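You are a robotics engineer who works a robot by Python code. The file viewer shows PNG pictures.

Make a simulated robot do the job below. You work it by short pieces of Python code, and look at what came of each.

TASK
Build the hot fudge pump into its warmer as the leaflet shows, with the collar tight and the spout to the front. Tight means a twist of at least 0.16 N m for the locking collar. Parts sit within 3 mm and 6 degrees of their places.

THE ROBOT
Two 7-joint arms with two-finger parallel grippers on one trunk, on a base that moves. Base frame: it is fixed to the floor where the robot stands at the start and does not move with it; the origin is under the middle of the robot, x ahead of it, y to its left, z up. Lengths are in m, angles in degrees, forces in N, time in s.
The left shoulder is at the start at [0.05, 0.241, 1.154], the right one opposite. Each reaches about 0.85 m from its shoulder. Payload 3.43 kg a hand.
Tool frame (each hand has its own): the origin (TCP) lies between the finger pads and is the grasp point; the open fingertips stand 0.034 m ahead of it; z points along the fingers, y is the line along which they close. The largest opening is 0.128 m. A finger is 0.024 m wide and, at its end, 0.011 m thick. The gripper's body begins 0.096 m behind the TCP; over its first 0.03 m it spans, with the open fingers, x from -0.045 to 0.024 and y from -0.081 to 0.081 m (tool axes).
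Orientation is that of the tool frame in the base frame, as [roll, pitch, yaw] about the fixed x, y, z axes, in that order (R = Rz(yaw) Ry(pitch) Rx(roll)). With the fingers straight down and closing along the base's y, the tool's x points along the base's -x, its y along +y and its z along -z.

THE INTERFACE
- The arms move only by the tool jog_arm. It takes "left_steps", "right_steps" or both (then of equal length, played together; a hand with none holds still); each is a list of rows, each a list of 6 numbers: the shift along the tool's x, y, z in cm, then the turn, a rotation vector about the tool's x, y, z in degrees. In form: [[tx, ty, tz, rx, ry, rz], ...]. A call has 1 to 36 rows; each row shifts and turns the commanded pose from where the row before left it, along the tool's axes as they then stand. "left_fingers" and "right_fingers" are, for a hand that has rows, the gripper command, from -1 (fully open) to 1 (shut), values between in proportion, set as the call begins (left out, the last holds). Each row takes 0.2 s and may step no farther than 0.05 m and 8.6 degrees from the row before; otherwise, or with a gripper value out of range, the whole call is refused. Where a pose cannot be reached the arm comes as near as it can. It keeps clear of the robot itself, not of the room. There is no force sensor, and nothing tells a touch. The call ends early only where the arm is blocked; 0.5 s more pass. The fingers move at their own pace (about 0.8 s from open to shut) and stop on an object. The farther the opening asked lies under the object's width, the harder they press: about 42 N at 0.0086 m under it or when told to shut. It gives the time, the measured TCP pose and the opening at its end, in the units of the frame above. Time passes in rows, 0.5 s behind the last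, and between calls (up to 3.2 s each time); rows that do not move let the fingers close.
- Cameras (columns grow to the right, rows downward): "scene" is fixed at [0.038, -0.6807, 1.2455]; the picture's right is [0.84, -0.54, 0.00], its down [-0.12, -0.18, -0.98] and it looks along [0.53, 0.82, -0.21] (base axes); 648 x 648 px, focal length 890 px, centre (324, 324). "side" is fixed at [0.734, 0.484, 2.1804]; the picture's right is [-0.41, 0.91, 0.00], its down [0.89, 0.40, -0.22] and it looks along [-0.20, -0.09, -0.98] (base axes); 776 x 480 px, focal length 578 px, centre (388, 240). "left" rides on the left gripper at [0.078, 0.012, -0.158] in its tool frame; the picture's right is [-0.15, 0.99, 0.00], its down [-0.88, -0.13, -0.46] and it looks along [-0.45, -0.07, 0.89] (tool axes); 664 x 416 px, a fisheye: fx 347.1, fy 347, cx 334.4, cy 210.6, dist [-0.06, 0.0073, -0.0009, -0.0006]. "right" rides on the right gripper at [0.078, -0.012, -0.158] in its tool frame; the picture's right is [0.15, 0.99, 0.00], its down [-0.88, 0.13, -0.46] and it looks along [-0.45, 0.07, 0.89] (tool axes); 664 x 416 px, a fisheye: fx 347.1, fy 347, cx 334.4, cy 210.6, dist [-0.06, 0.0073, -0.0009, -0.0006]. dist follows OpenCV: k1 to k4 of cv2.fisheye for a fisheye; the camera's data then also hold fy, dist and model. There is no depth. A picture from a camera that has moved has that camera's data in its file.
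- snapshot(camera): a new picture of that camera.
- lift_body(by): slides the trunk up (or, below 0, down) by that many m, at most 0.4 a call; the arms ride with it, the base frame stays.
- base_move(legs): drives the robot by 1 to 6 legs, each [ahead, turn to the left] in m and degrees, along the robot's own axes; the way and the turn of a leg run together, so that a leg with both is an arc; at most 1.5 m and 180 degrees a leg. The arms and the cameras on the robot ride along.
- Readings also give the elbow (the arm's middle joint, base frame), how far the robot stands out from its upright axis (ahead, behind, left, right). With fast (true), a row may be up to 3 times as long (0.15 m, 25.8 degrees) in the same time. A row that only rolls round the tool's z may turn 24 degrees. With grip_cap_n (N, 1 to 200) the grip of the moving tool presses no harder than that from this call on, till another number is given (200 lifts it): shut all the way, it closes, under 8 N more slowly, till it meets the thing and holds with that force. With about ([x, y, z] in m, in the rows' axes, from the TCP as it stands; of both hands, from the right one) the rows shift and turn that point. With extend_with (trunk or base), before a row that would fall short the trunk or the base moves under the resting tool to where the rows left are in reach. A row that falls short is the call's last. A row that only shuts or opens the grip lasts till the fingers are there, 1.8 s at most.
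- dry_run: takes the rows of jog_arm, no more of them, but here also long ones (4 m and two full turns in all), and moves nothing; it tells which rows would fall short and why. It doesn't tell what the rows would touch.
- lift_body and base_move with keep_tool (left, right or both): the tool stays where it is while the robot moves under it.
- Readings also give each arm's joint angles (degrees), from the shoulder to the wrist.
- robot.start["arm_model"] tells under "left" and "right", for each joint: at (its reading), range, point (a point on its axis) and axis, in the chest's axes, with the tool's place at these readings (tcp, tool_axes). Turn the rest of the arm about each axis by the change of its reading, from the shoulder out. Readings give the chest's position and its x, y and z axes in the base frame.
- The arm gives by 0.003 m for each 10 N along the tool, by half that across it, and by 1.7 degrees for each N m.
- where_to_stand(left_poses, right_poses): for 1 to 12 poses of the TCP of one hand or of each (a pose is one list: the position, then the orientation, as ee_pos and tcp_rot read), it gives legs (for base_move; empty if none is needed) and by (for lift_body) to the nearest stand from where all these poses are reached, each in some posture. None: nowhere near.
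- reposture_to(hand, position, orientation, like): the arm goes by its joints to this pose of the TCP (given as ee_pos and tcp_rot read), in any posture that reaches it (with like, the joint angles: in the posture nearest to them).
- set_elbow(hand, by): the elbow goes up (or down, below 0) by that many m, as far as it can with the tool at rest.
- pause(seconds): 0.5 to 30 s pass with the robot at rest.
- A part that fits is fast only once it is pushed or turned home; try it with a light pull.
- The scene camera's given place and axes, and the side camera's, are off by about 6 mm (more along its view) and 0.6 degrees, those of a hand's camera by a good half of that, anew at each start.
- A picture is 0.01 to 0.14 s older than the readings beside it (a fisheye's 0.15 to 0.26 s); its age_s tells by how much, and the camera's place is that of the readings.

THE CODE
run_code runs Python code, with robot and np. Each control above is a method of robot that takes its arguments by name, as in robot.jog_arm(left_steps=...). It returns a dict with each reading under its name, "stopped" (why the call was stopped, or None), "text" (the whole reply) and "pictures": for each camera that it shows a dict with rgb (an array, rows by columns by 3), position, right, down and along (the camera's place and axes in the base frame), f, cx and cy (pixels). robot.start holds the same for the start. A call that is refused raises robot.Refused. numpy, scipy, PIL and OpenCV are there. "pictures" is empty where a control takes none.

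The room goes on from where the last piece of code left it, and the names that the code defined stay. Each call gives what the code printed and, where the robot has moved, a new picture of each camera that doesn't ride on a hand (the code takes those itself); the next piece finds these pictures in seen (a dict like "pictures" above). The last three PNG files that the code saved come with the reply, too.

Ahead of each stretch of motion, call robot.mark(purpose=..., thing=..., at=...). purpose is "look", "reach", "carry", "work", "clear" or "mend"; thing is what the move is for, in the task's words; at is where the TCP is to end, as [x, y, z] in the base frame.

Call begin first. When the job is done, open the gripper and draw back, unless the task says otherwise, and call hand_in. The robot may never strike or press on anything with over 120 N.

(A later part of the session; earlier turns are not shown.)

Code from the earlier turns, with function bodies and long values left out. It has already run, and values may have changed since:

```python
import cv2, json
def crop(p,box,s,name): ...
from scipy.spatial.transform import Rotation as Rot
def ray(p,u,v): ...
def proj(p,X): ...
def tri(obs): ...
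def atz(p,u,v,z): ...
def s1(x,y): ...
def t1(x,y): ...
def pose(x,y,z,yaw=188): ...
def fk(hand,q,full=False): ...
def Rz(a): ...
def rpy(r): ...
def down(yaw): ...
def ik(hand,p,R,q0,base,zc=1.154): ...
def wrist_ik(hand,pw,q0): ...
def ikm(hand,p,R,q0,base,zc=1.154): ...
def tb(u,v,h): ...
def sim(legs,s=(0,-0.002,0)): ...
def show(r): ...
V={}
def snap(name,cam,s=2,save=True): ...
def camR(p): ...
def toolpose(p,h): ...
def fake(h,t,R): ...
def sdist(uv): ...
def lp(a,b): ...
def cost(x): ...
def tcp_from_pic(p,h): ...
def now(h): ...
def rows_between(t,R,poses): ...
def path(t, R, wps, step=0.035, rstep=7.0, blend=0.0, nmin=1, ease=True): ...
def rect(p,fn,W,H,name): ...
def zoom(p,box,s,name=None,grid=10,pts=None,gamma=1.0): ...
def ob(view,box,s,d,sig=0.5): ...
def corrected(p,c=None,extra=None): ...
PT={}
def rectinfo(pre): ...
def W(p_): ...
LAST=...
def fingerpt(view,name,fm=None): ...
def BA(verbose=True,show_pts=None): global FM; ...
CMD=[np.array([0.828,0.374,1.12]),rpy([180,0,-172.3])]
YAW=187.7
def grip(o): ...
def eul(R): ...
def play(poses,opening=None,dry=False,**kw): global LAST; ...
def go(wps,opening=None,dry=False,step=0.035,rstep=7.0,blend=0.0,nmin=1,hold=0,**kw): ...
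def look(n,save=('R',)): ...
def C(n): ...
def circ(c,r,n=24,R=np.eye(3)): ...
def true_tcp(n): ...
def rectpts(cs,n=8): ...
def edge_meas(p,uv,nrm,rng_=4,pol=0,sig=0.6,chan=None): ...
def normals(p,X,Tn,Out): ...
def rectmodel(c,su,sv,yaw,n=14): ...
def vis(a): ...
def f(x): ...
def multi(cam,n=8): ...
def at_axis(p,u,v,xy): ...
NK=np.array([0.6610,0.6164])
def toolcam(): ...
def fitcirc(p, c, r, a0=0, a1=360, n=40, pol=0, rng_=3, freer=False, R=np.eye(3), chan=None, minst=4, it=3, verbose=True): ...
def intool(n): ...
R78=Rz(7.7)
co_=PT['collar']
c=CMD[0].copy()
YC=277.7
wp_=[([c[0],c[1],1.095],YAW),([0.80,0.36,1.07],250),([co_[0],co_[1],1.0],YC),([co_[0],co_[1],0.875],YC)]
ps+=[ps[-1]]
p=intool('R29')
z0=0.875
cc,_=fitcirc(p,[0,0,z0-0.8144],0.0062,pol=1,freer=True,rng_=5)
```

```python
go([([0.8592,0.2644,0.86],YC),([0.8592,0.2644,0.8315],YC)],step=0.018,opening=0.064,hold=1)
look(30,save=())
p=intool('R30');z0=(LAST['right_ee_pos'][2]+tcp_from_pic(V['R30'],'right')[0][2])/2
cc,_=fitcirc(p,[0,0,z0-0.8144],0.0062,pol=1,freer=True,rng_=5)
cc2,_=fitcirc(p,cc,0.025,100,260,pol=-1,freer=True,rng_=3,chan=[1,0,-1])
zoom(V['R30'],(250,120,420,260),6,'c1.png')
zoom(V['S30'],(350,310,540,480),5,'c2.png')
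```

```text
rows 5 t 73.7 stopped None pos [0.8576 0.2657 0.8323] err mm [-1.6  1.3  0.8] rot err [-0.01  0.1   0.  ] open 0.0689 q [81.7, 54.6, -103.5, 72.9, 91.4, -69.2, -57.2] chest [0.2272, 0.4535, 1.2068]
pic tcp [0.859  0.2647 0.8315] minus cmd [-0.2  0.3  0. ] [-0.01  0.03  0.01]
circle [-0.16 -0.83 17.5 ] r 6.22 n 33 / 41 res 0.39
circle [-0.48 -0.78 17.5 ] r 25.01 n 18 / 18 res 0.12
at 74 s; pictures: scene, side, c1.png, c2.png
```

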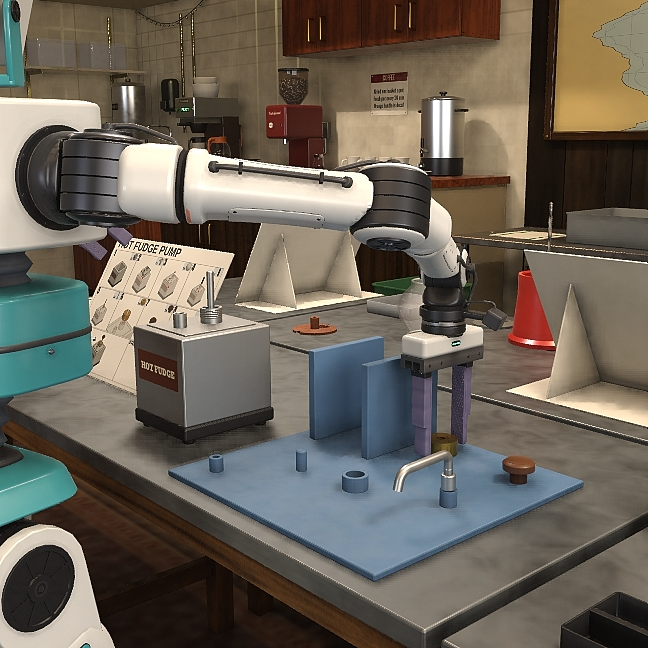

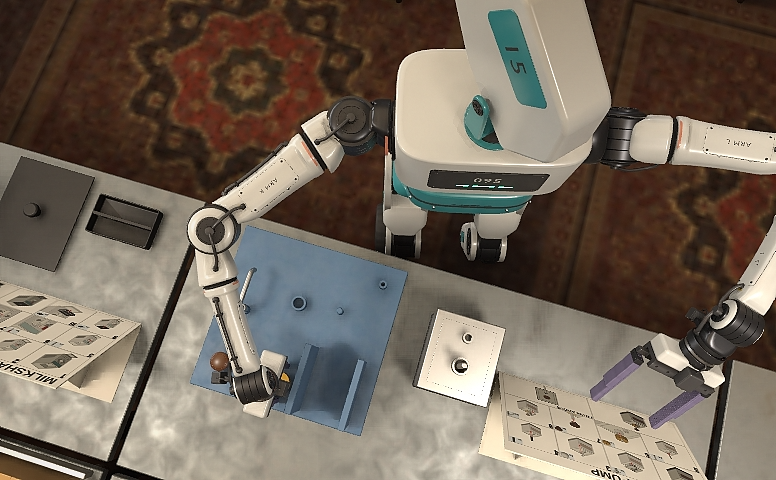

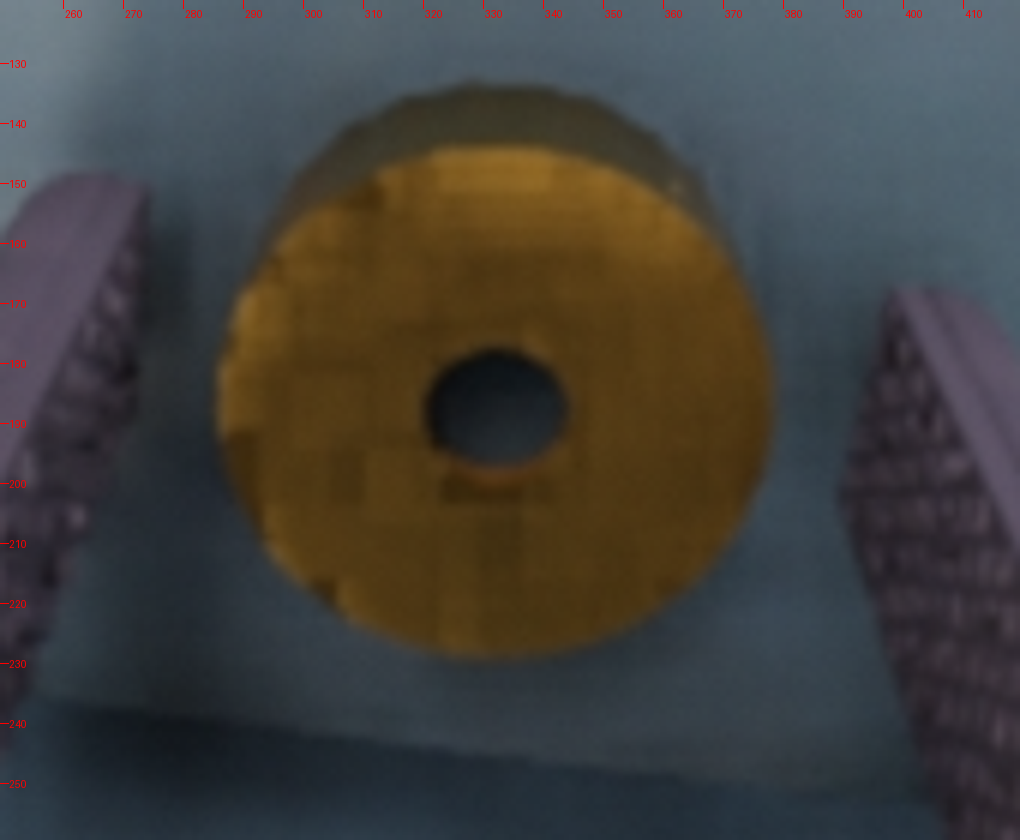

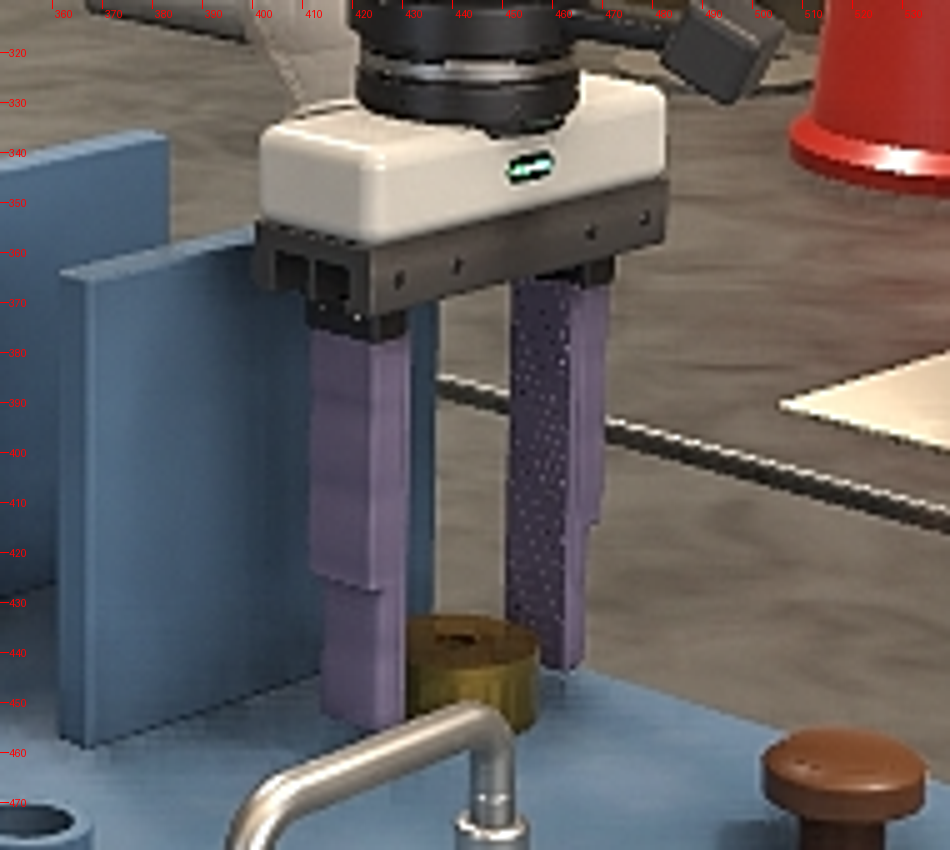

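```python
play([(CMD[0],CMD[1])],opening=0.0,grip_cap_n=20)
look(31,save=())
p=intool('R31')
cH,_=fitcirc(p,[0,0,0.0175],0.0062,-100,100,pol=1,freer=True,rng_=3)
cH2,_=fitcirc(p,cH,0.025,[(130,230),(-50,50)],pol=-1,freer=True,rng_=3,chan=[1,0,-1])
p=intool('R28');z28=1.0462
b28,_=fitcirc(p,[0,0,z28-0.978],0.0133,[(-140,140)],pol=1,rng_=2)
r28,_=fitcirc(p,[0,0,z28-1.0375],0.006,100,260,pol=1,rng_=2)
c=CMD[0].copy();YS=430
wpc=[([c[0],c[1],0.93],YC),([c[0]-0.005,c[1],1.03],300),([0.76,0.44,1.11],365),([NK[0],NK[1],1.11],YS),([NK[0],NK[1],1.088],YS)]
ps=path(CMD[0],CMD[1],[(np.array(w[0]),down(w[1])) for w in wpc],0.035,7.5,0.02);ps+=[ps[-1]]
play(ps,dry=True)
zoom(V['S29'],(170,260,250,335),11,'c1.png');zoom(V['L29'],(50,80,130,175),10,'c2.png')
```

```text
rows 1 t 75.2 stopped None pos [0.8577 0.2657 0.8324] err mm [-1.5  1.3  0.9] rot err [-0.01  0.1   0.  ] open 0.0494 q [81.7, 54.6, -103.5, 72.8, 91.4, -69.2, -57.2] chest [0.2273, 0.4535, 1.2068]
pic tcp [0.8591 0.2647 0.8316] minus cmd [-0.1  0.3  0.1] [-0.    0.06 -0.01]
circle [-0.44  0.03 17.5 ] r 6.5 n 22 / 23 res 0.11
circle [-0.4   0.04 17.5 ] r 25.05 n 24 / 24 res 0.16
circle [-0.34  0.25 68.2 ] r 13.3 n 32 / 32 res 0.62
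circle [-0.59  0.1   8.7 ] r 6.0 n 18 / 18 res 0.11
26 every row is in reach
at 75 s; pictures: scene, side, c1.png, c2.png
```

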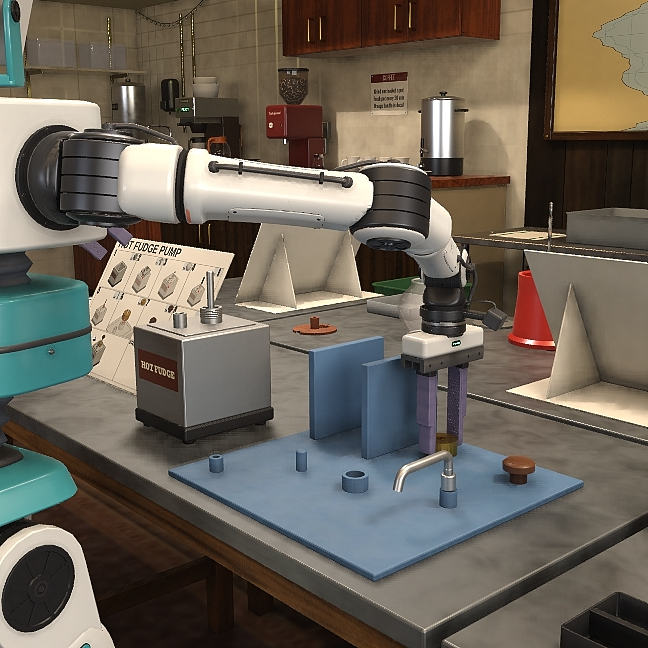

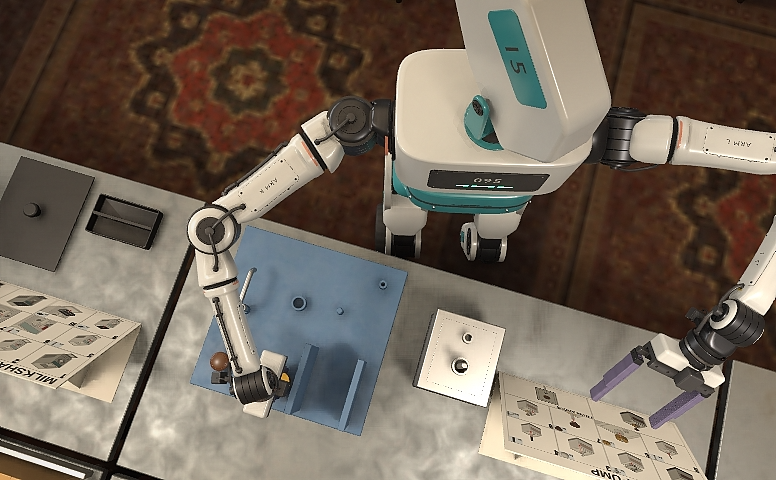

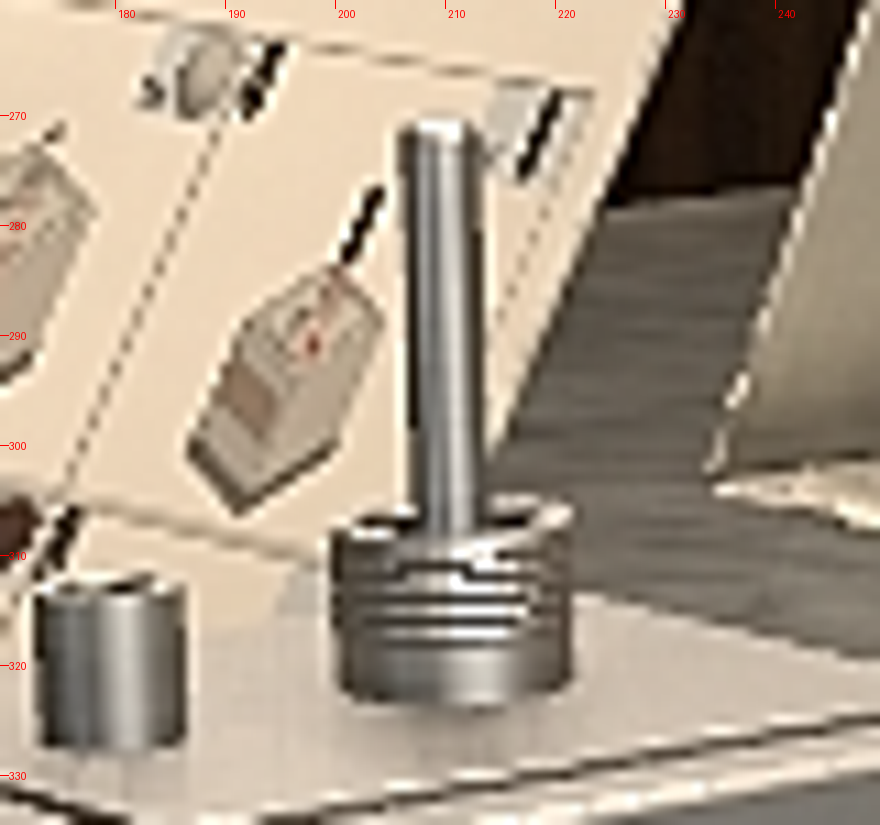

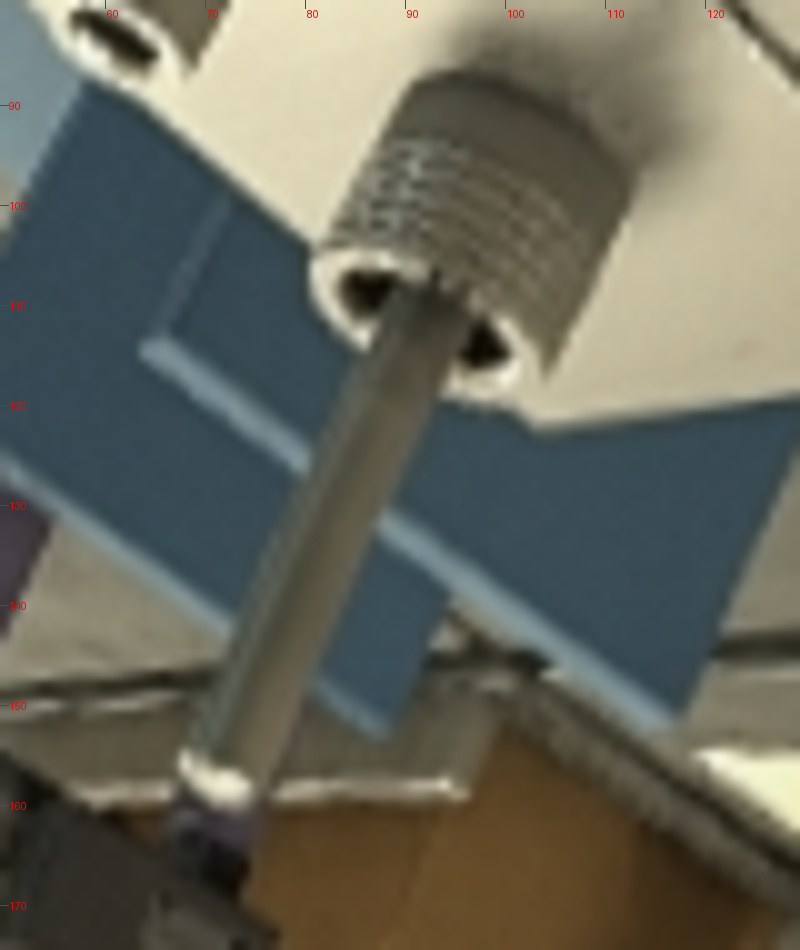

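```python
robot.mark(purpose='carry',thing='locking collar',at=[0.661,0.6164,1.01])
play(ps)
look(32,save=())
p=C('R32')
zoom(p,(250,60,420,250),6,'c1.png',pts=proj(p,np.vstack([circ([*NK,0.978],0.018),circ([*NK,0.953],0.018)])))
zoom(V['S32'],(170,235,250,335),10,'c2.png');zoom(V['L32'],(30,80,130,200),9,'c3.png')
print(LAST['text'][-700:])
```

```text
rows 26 t 81.0 stopped None pos [0.6598 0.6165 1.0865] err mm [-1.2  0.1 -1.5] rot err [-0.09  0.03  0.2 ] open 0.0493 q [102.6, 11.9, -85.8, 82.0, 101.5, -98.4, -156.8] chest [0.2273, 0.4534, 1.2069]
pic tcp [0.6599 0.6159 1.0862] minus cmd [-1.1 -0.5 -1.8] [0.01 0.1  0.18]
.9259, 1.0712]
left_tcp_rot: [-157.9, 41.1, -163.9]
left_opening: 0.128
left_joint angles: [-30.6, 106.6, 27.1, 113.0, -68.9, 35.2, -169.9]
left_elbow: [0.1322, 0.9933, 1.2807]
right_ee_pos: [0.6598, 0.6165, 1.0865]
right_tcp_rot: [-180.0, 0.1, 70.2]
right_opening: 0.0493
right_joint angles: [102.6, 11.9, -85.8, 82.0, 101.5, -98.4, -156.8]
right_elbow: [0.6611, 0.3201, 1.2749]
right joints allow a turn about the tool's z of: [360.0, -10.0]
trunk travel left (down, up): [-0.38, 0.021]
robot x, y, heading: [0.2223, 0.4548, 21.9]
stands out: [0.568, 0.28, 0.605, 0.345]
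chest position: [0.2273, 0.4534, 1.2069]
chest axes: [[0.927, 0.375, -0.0001], [-0.375, 0.927, 0.0001], [0.0001, -0.0001, 1.0]]
at 81 s; pictures: scene, side, c1.png, c2.png, c3.png
```

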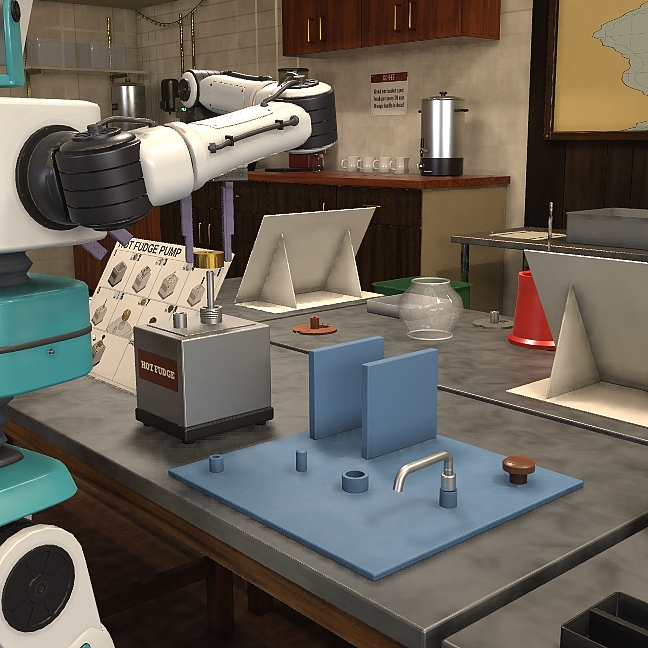

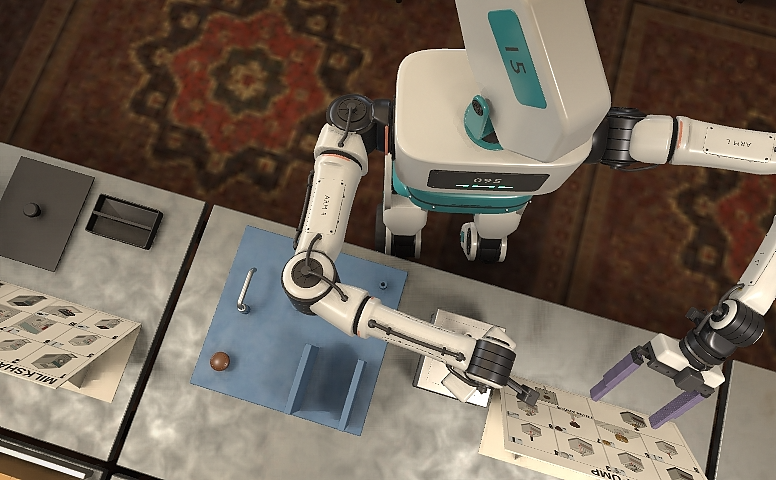

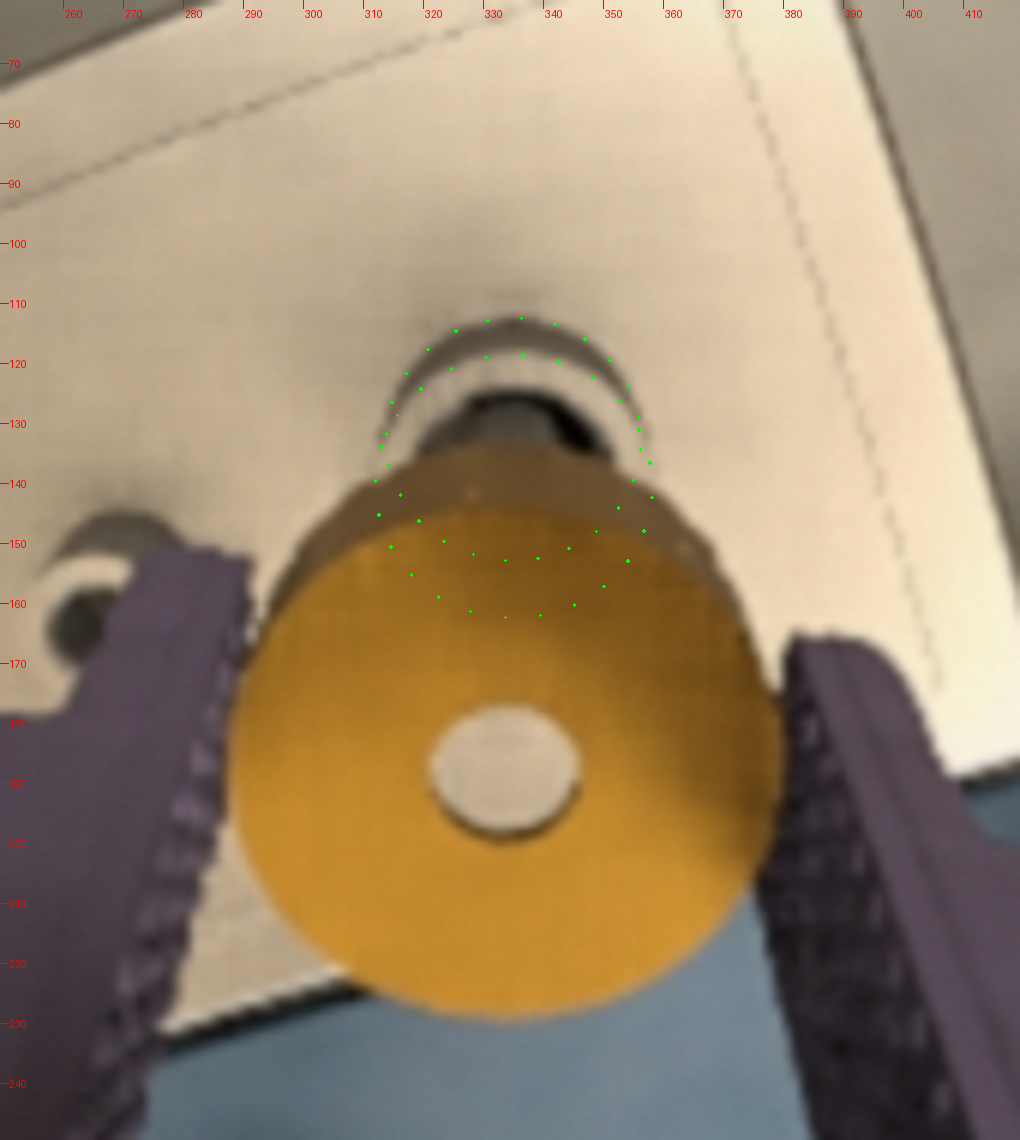

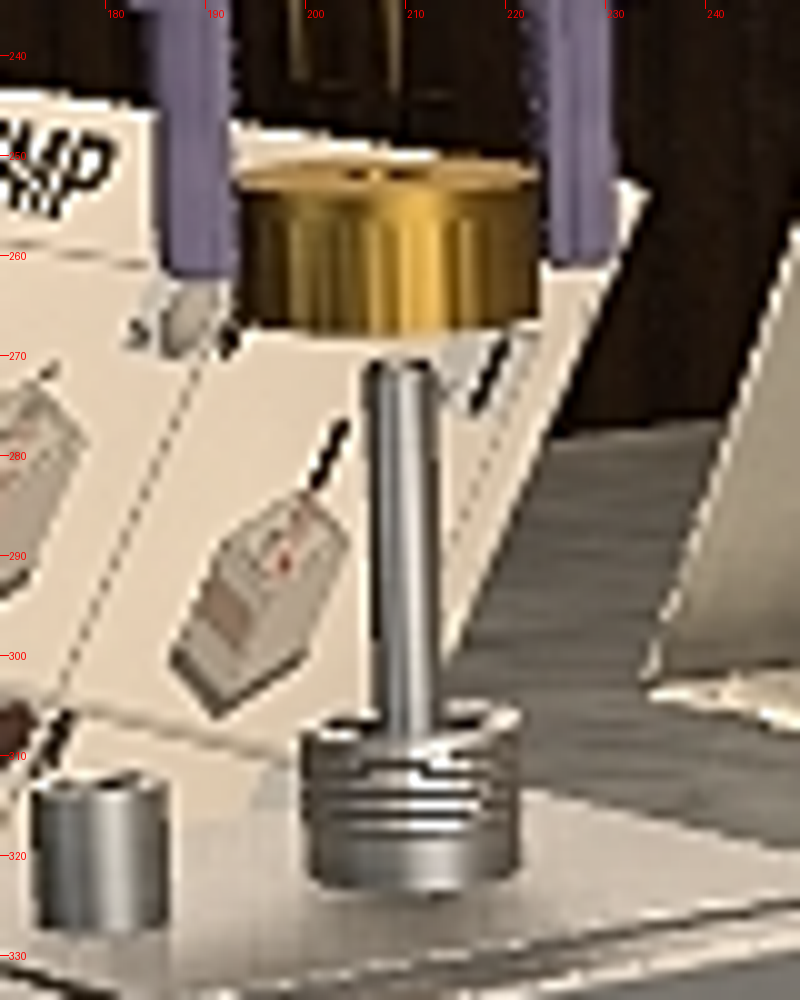

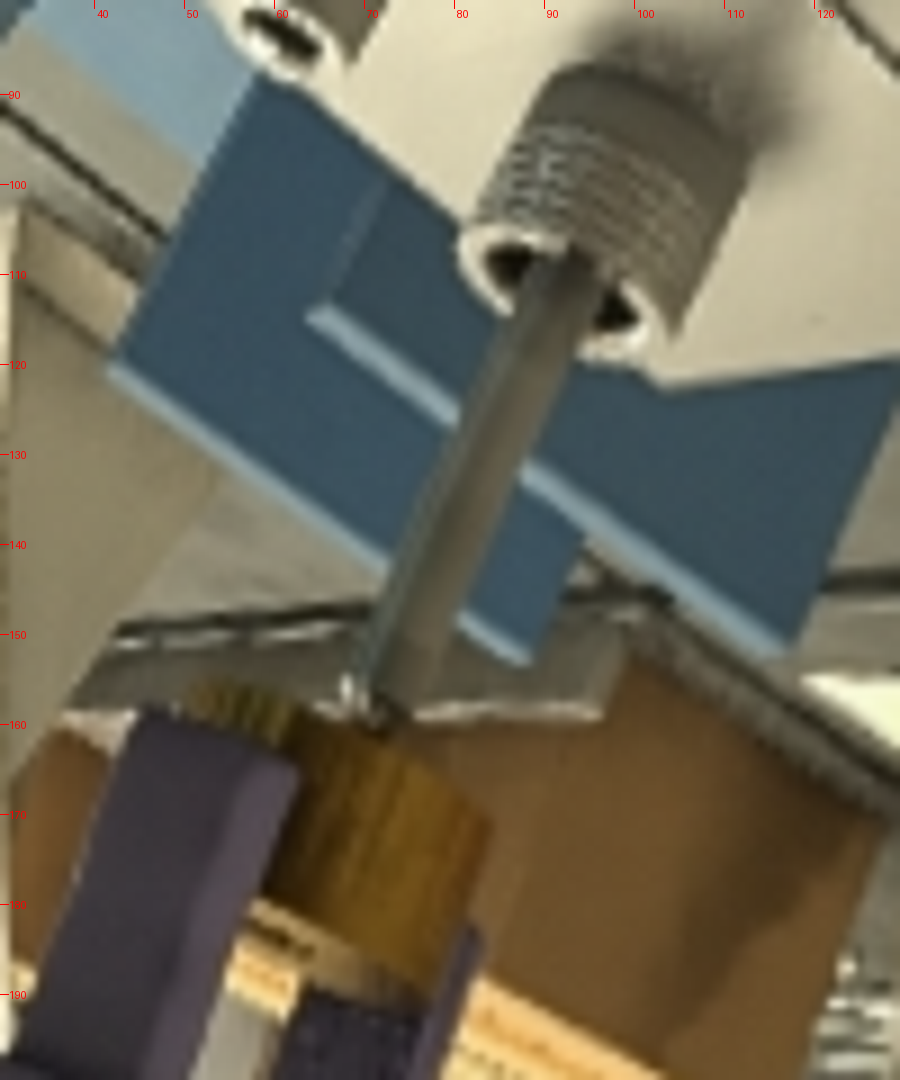

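```python
p=intool('R32');z0=1.0863
n1,_=fitcirc(p,[0.001,0.001,z0-0.978],0.0133,-65,65,pol=1,rng_=2)
n2,_=fitcirc(p,[0.001,0.001,z0-0.953],0.018,-70,70,pol=1,rng_=2)
n3,_=fitcirc(p,[0.001,0.001,z0-0.978],0.018,-60,60,pol=-1,rng_=2)
cH,_=fitcirc(p,cH,0.025,[(130,230)],pol=-1,rng_=3,chan=[1,0,-1])
d=CMD[1]@np.r_[(n1+n2+n3)[:2]/3-cH[:2],0];print('needed',d*1000)
off=np.array([-0.00115,-0.0002,0]);print('nominal would be',(CMD[0]+off+d))
c=CMD[0]+d+0.5*off
go([([c[0],c[1],1.0615],YS)],step=0.01,hold=1)
look(33,save=())
zoom(V['R33'],(300,155,370,220),14,'c1.png',gamma=0.7)
zoom(V['S33'],(170,245,250,335),9,'c2.png')
p=intool('R33');z0=1.0612
n2,_=fitcirc(p,[0.0,0.0,z0-0.953],0.018,-50,50,pol=1,rng_=2)
n3,_=fitcirc(p,[0.0,0.0,z0-0.978],0.018,-45,45,pol=-1,rng_=2)
```

```text
circle [  1.11   1.06 108.3 ] r 13.3 n 15 / 15 res 0.2
circle [  0.89   1.21 133.3 ] r 18.0 n 16 / 16 res 0.14
circle [  1.18   0.95 108.3 ] r 18.0 n 14 / 14 res 0.26
circle [-0.41  0.01 17.5 ] r 25.0 n 12 / 12 res 0.11
needed [1.504  1.0181 0.    ]
nominal would be [0.6614 0.6172 1.088 ]
rows 5 t 82.2 stopped None pos [0.6611 0.6182 1.0609] err mm [-0.8  0.9 -0.6] rot err [ 0.09 -0.03 -0.  ] open 0.0493 q [100.0, 12.5, -86.9, 83.5, 99.1, -96.2, -156.2] chest [0.2273, 0.4534, 1.2069]
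pic tcp [0.6615 0.6152 1.0604] minus cmd [-0.4 -2.1 -1.1] [ 0.1  -0.06  0.02]
circle [  0.04   0.03 108.2 ] r 18.0 n 12 / 12 res 0.06
circle [ 0.26  0.09 83.2 ] r 18.0 n 11 / 11 res 0.08
at 82 s; pictures: scene, side, c1.png, c2.png
```

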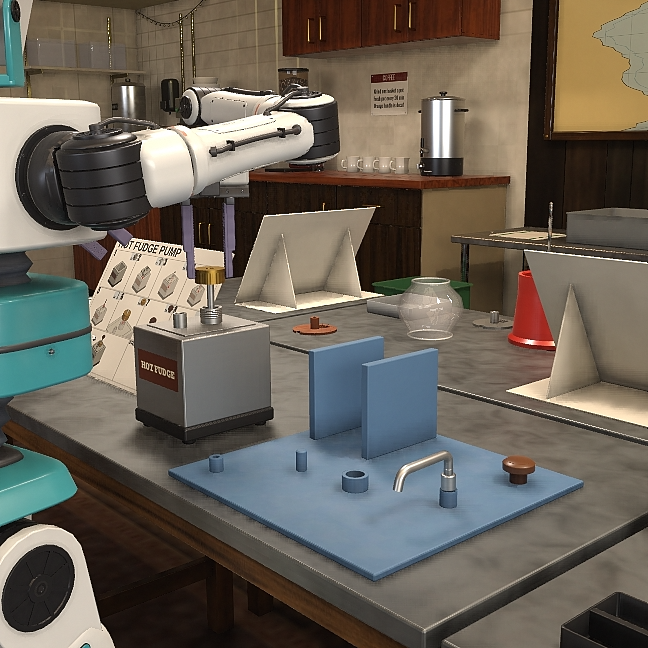

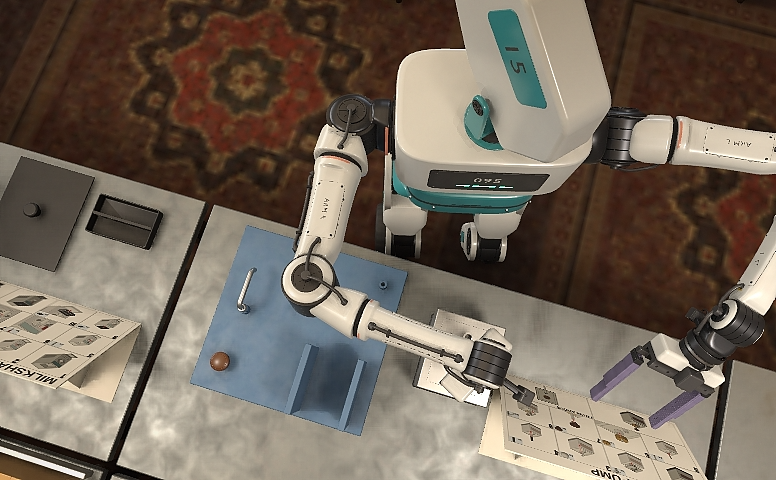

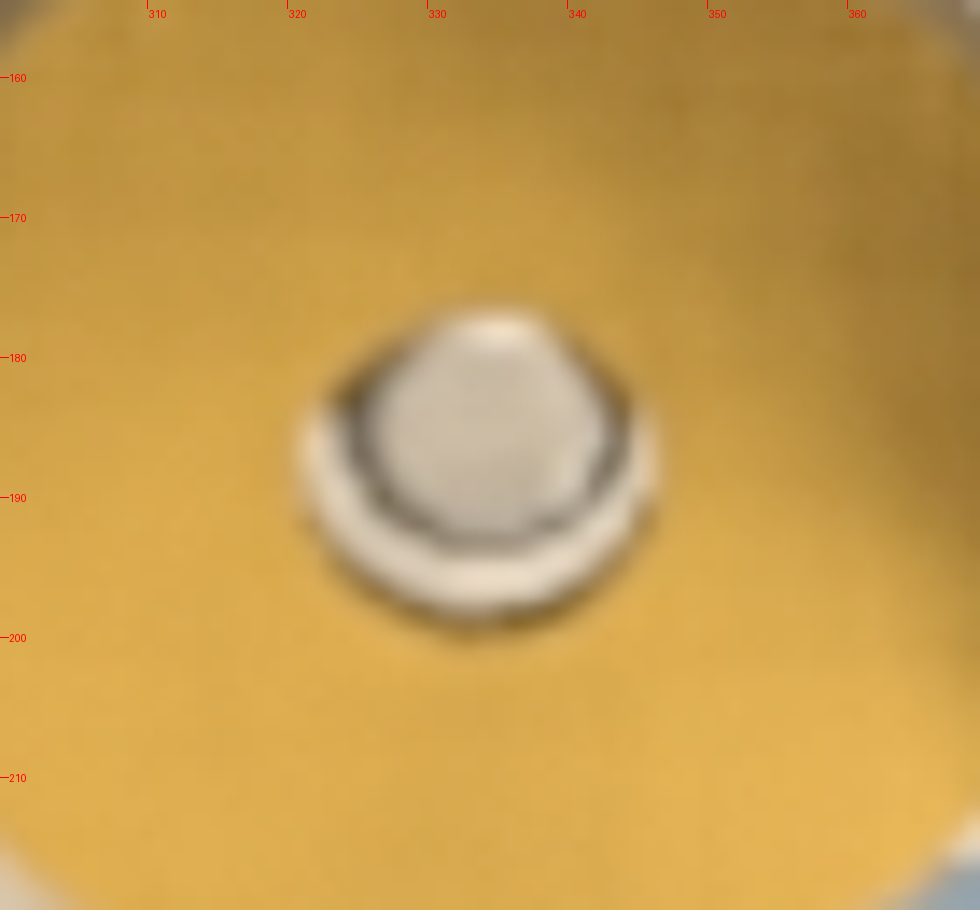

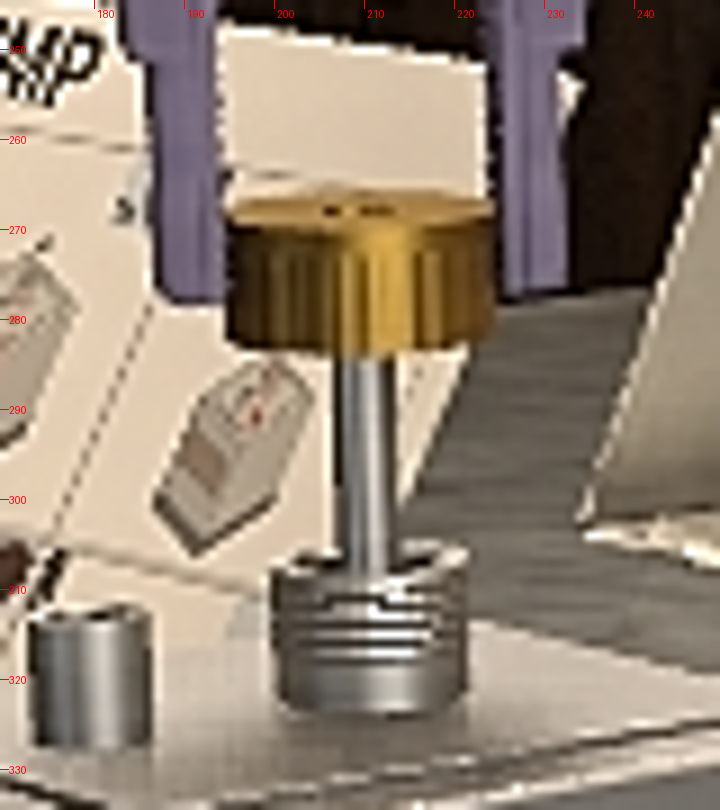

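```python
c=CMD[0]+CMD[1]@[0.0002,0.0001,0]
ps=[(np.array([c[0],c[1],z]),CMD[1]) for z in (1.0585,1.0555,1.052,1.046,1.038,1.030,1.024,1.0215,1.0215)]
play(ps)
look(34,save=())
zoom(V['R34'],(250,110,420,250),6,'c1.png')
zoom(V['S34'],(170,255,250,335),9,'c2.png')
zoom(V['L34'],(40,70,130,170),9,'c3.png')
```

```text
rows 9 t 84.1 stopped None pos [0.6626 0.6163 1.0212] err mm [ 0.5 -1.2 -0.3] rot err [ 0.03  0.09 -0.  ] open 0.0493 q [96.5, 13.1, -89.6, 85.3, 96.2, -92.3, -155.7] chest [0.2262, 0.4544, 1.2077]
pic tcp [0.6614 0.6152 1.0212] minus cmd [-0.7 -2.2 -0.3] [ 0.12 -0.02 -0.03]
at 84 s; pictures: scene, side, c1.png, c2.png, c3.png
```

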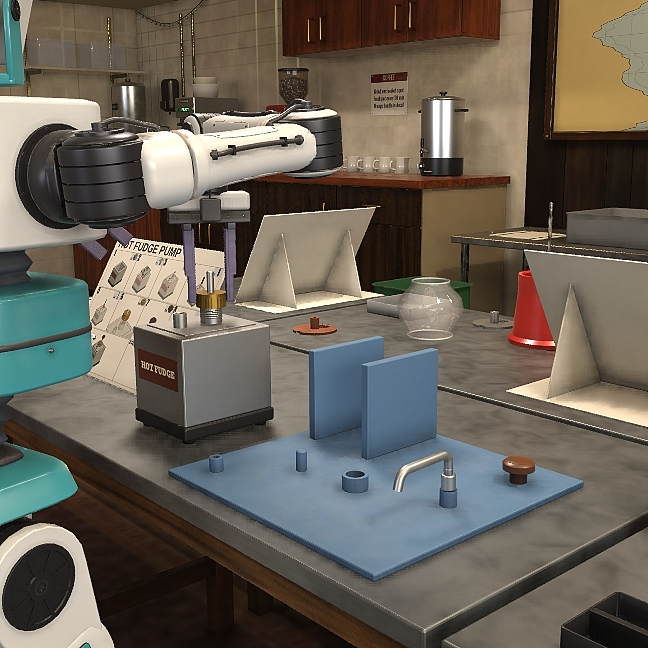

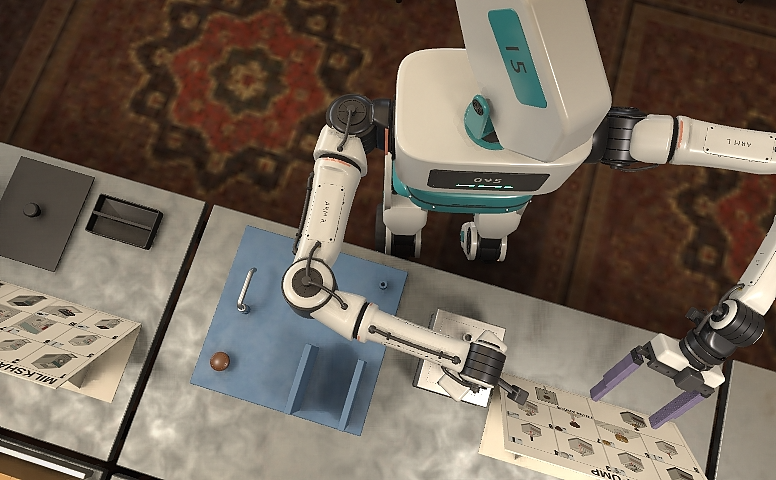

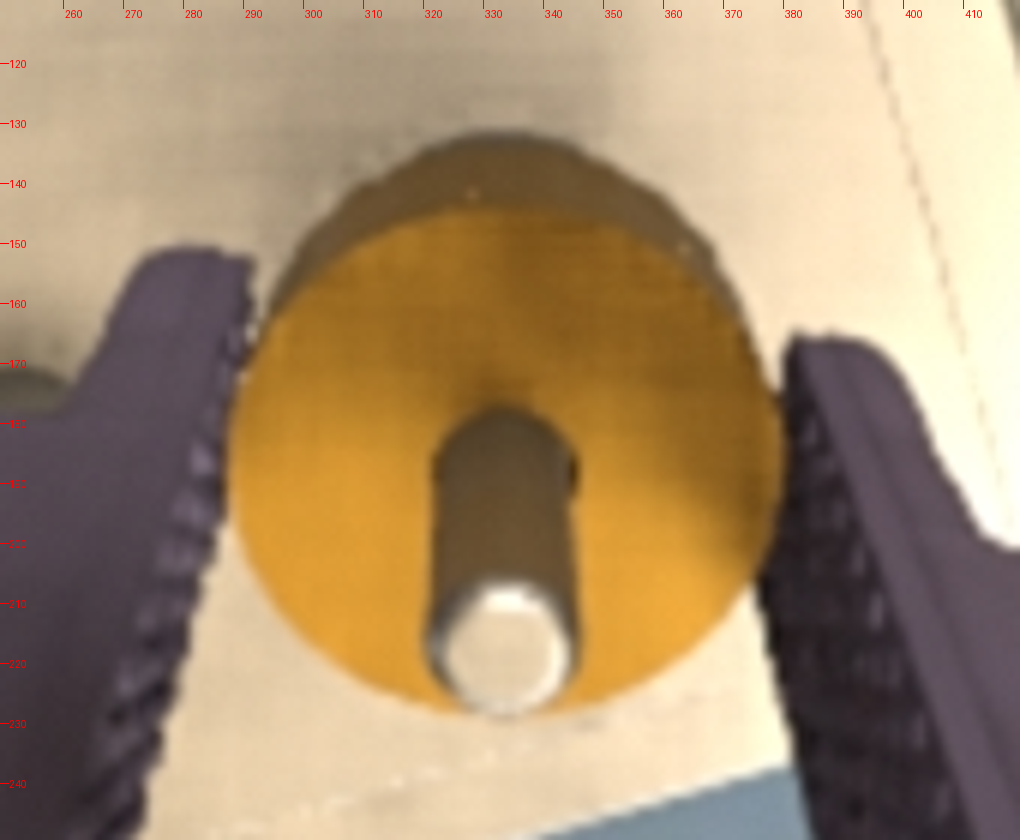

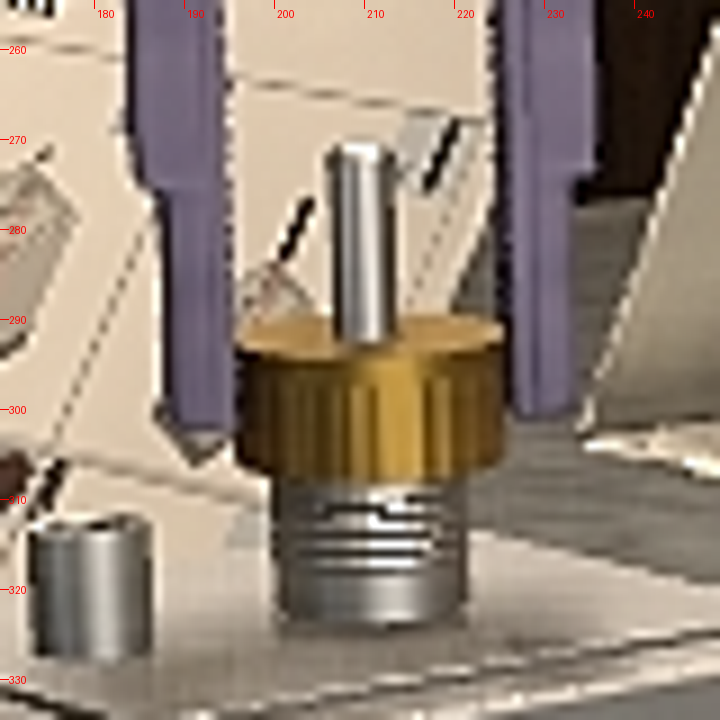

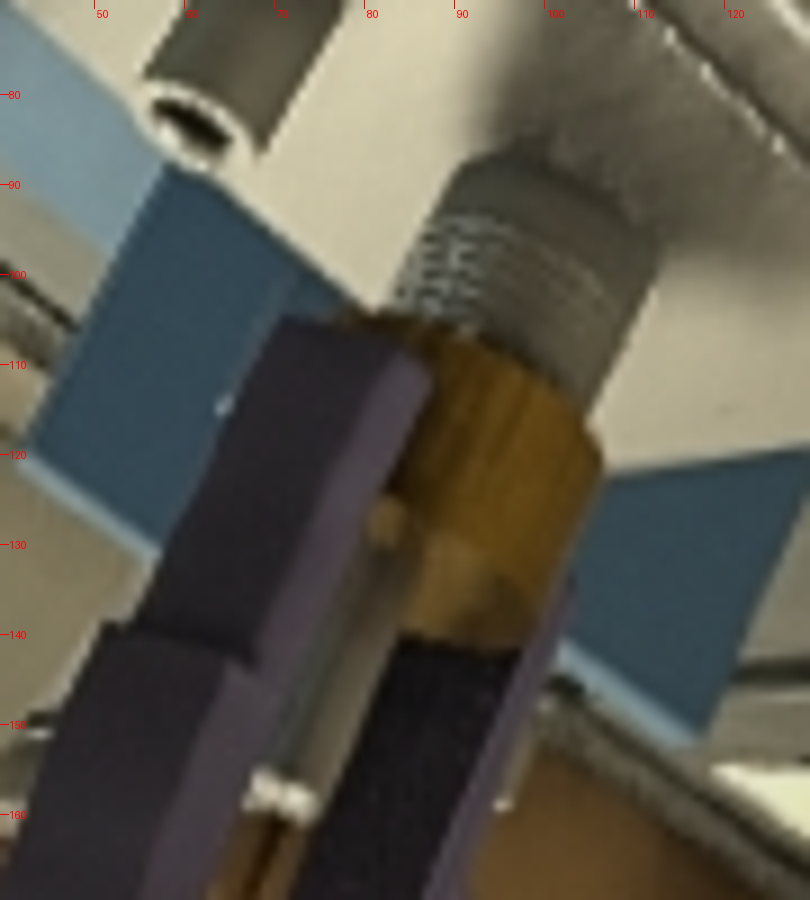

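```python
def collar_z(verbose=True):
    q=corrected(V['S0']);q['rgb']=multi('scene',4)
    # lower front edge of the collar, by its yellow colour
    y=q['rgb'].astype(float);y=(y[...,0]-y[...,2])/(y.sum(2)+30)
    col=y[:,207:214].mean(1);rows_=np.arange(285,330);v=col[rows_];hi=np.median(np.sort(v)[-10:]);th=(hi+0.03)/2
    i=np.where(v>th)[0].max();vb=rows_[i]+(v[i]-th)/(v[i]-v[i+1])
    d=NK-q['position'][:2];d/=np.linalg.norm(d)
    zb=at_axis(q,210,vb,NK-0.025*d)[2]
    if verbose: print('collar bottom row %.2f z %.4f'%(vb,zb))
    return zb
collar_z()
c=CMD[0].copy()
for z in (1.0145,1.0085,1.003):
    go([([c[0],c[1],z],YS)],step=0.003,hold=1);zb=collar_z()
    tz=(LAST['right_ee_pos'][2]+now('right')[0][2])/2;print('tcp z',round(tz,4),'short',round((tz-z)*1000,1))
    if tz-z>0.0017: break
look(35,save=())
zoom(V['S35'],(170,255,250,335),9,'c2.png')
zoom(V['L35'],(40,70,130,170),9,'c3.png')
```

```text
collar bottom row 308.06 z 0.9810
rows 5 t 85.3 stopped None pos [0.6618 0.6165 1.014 ] err mm [-0.3 -1.  -0.5] rot err [ 0.09 -0.03 -0.  ] open 0.0493 q [95.8, 13.1, -90.0, 85.5, 95.5, -91.7, -155.5] chest [0.2262, 0.4544, 1.2077]
collar bottom row 312.44 z 0.9738
tcp z 1.0141 short -0.4
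rows 5 t 86.3 stopped None pos [0.6608 0.6171 1.0117] err mm [-1.3 -0.4  3.2] rot err [ 0.09 -0.03 -0.  ] open 0.0493 q [95.4, 13.0, -90.2, 85.5, 95.1, -91.4, -155.5] chest [0.226, 0.4543, 1.2078]
collar bottom row 314.49 z 0.9704
tcp z 1.0114 short 2.9
pic tcp [0.6624 0.6162 1.0111] minus cmd [ 0.3 -1.3  2.6] [ 0.15 -0.12  0.03]
at 86 s; pictures: scene, side, c2.png, c3.png
```

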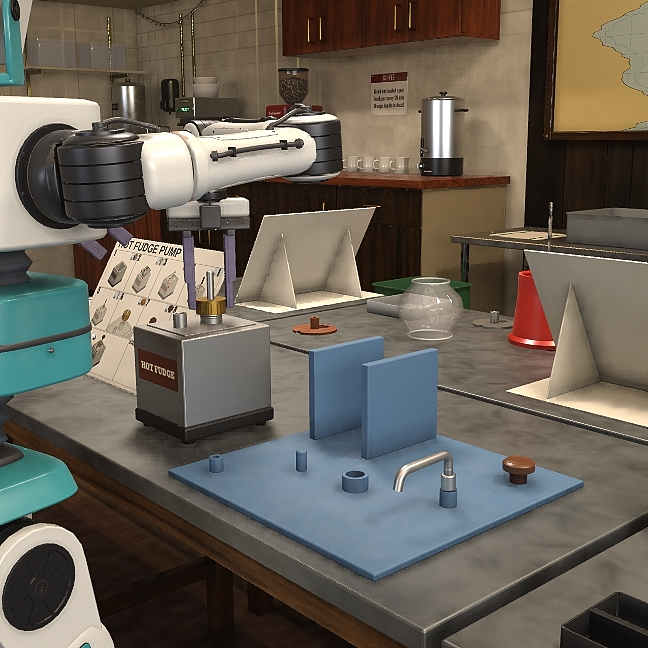

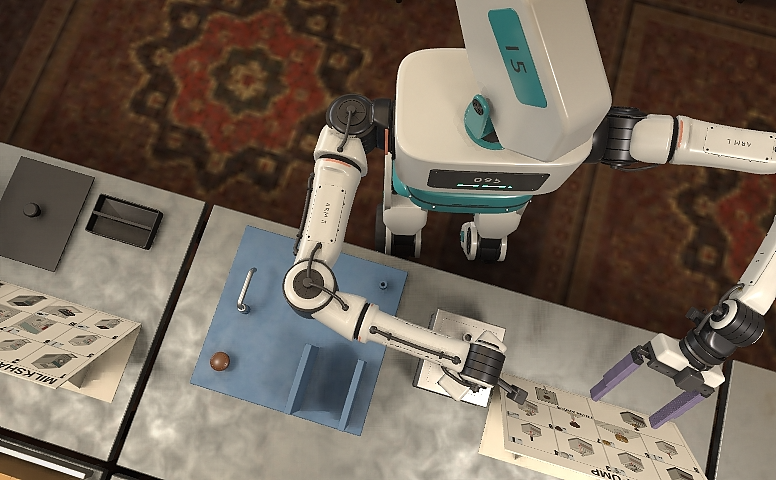

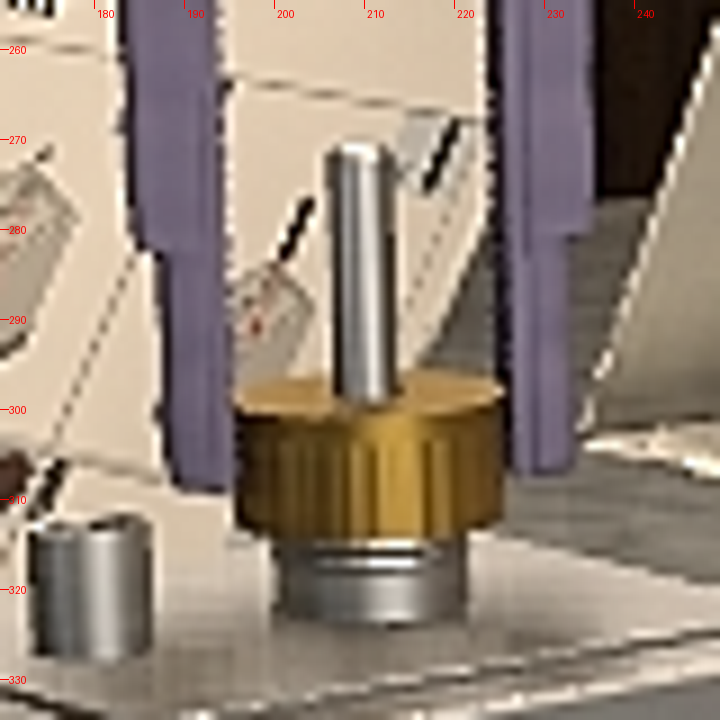

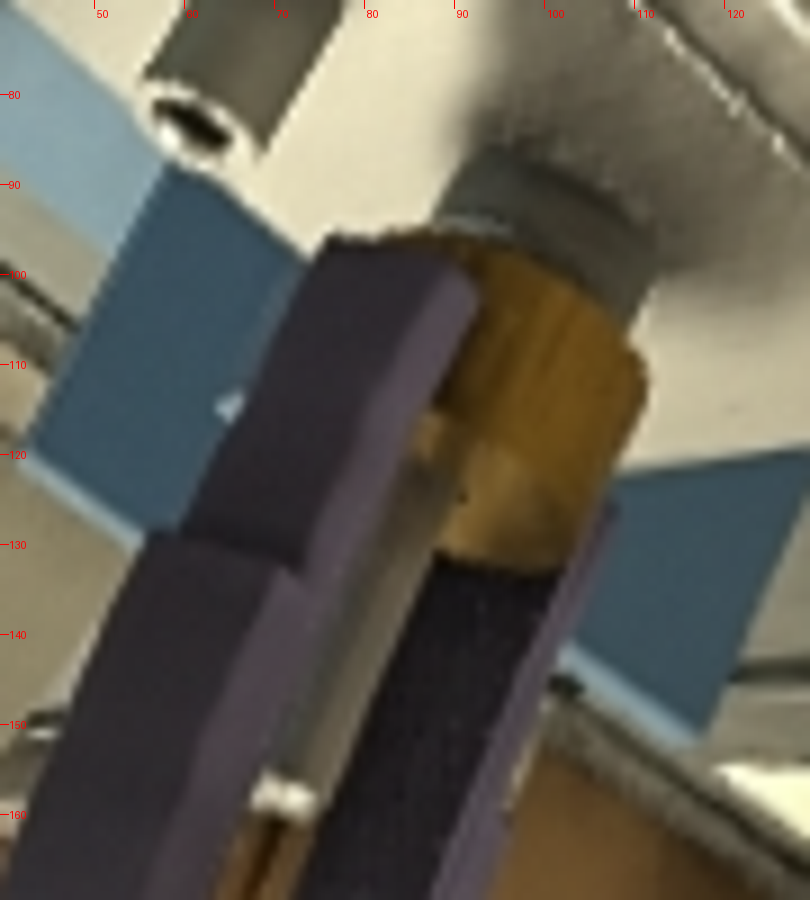

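```python
YC_=[float(YS)]
def turn(deg,rate=15,pre=None,**kw):
    # clockwise seen from above for deg>0; optional first row that only shifts
    ps=[];c=CMD[0].copy()
    if pre is not None: c=c+np.array(pre);ps.append((c,CMD[1]))
    n=int(np.ceil(abs(deg)/rate))
    for i in range(1,n+1): ps.append((c,down(YC_[0]-deg*i/n)))
    rows=rows_between(CMD[0],CMD[1],ps)
    r=play(ps,**kw);YC_[0]-=deg
    return r
def status():
    zb=collar_z();t,R=now('right');t2,R2=toolpose(LAST,'right')
    e1=np.degrees(Rot.from_matrix(R@CMD[1].T).as_rotvec())[2];e2=np.degrees(Rot.from_matrix(R2@CMD[1].T).as_rotvec())[2]
    s=multi('scene',3).astype(float).mean(2);s0=V['S32']['rgb'].astype(float).mean(2)
    sh=cv2.phaseCorrelate(s0[335:445,128:280],s[335:445,128:280])[0]
    print('yaw',YC_[0],'tcp z %.4f'%((t[2]+t2[2])/2),'push mm %.1f'%(((t[2]+t2[2])/2-CMD[0][2])*1000),'yaw lag %.2f %.2f'%(e1,e2),'warmer shift px',np.round(sh,2))
    return zb
robot.mark(purpose='work',thing='locking collar',at=[0.661,0.6164,1.0])
turn(120,pre=CMD[1]@[-0.0004,0,0],opening=0.0,grip_cap_n=12)
status()
look(36,save=())
zoom(V['S36'],(170,255,250,335),8,'c2.png')
zoom(V['R36'],(250,110,420,250),5,'c1.png')
```

```text
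rows 9 t 88.5 stopped None pos [0.6616 0.6168 1.0101] err mm [-0.4 -0.3  1.6] rot err [-0.23 -0.19 -0.2 ] open 0.0494 q [97.9, 13.1, -94.0, 85.8, 97.7, -88.4, -35.4] chest [0.2264, 0.4535, 1.21]
collar bottom row 316.52 z 0.9671
yaw 310.0 tcp z 1.0099 push mm 1.4 yaw lag -0.14 -0.20 warmer shift px [-0.01  0.03]
pic tcp [0.6617 0.6151 1.0096] minus cmd [-0.2 -2.   1.1] [-0.19 -0.22 -0.14]
at 88 s; pictures: scene, side, c2.png, c1.png
```

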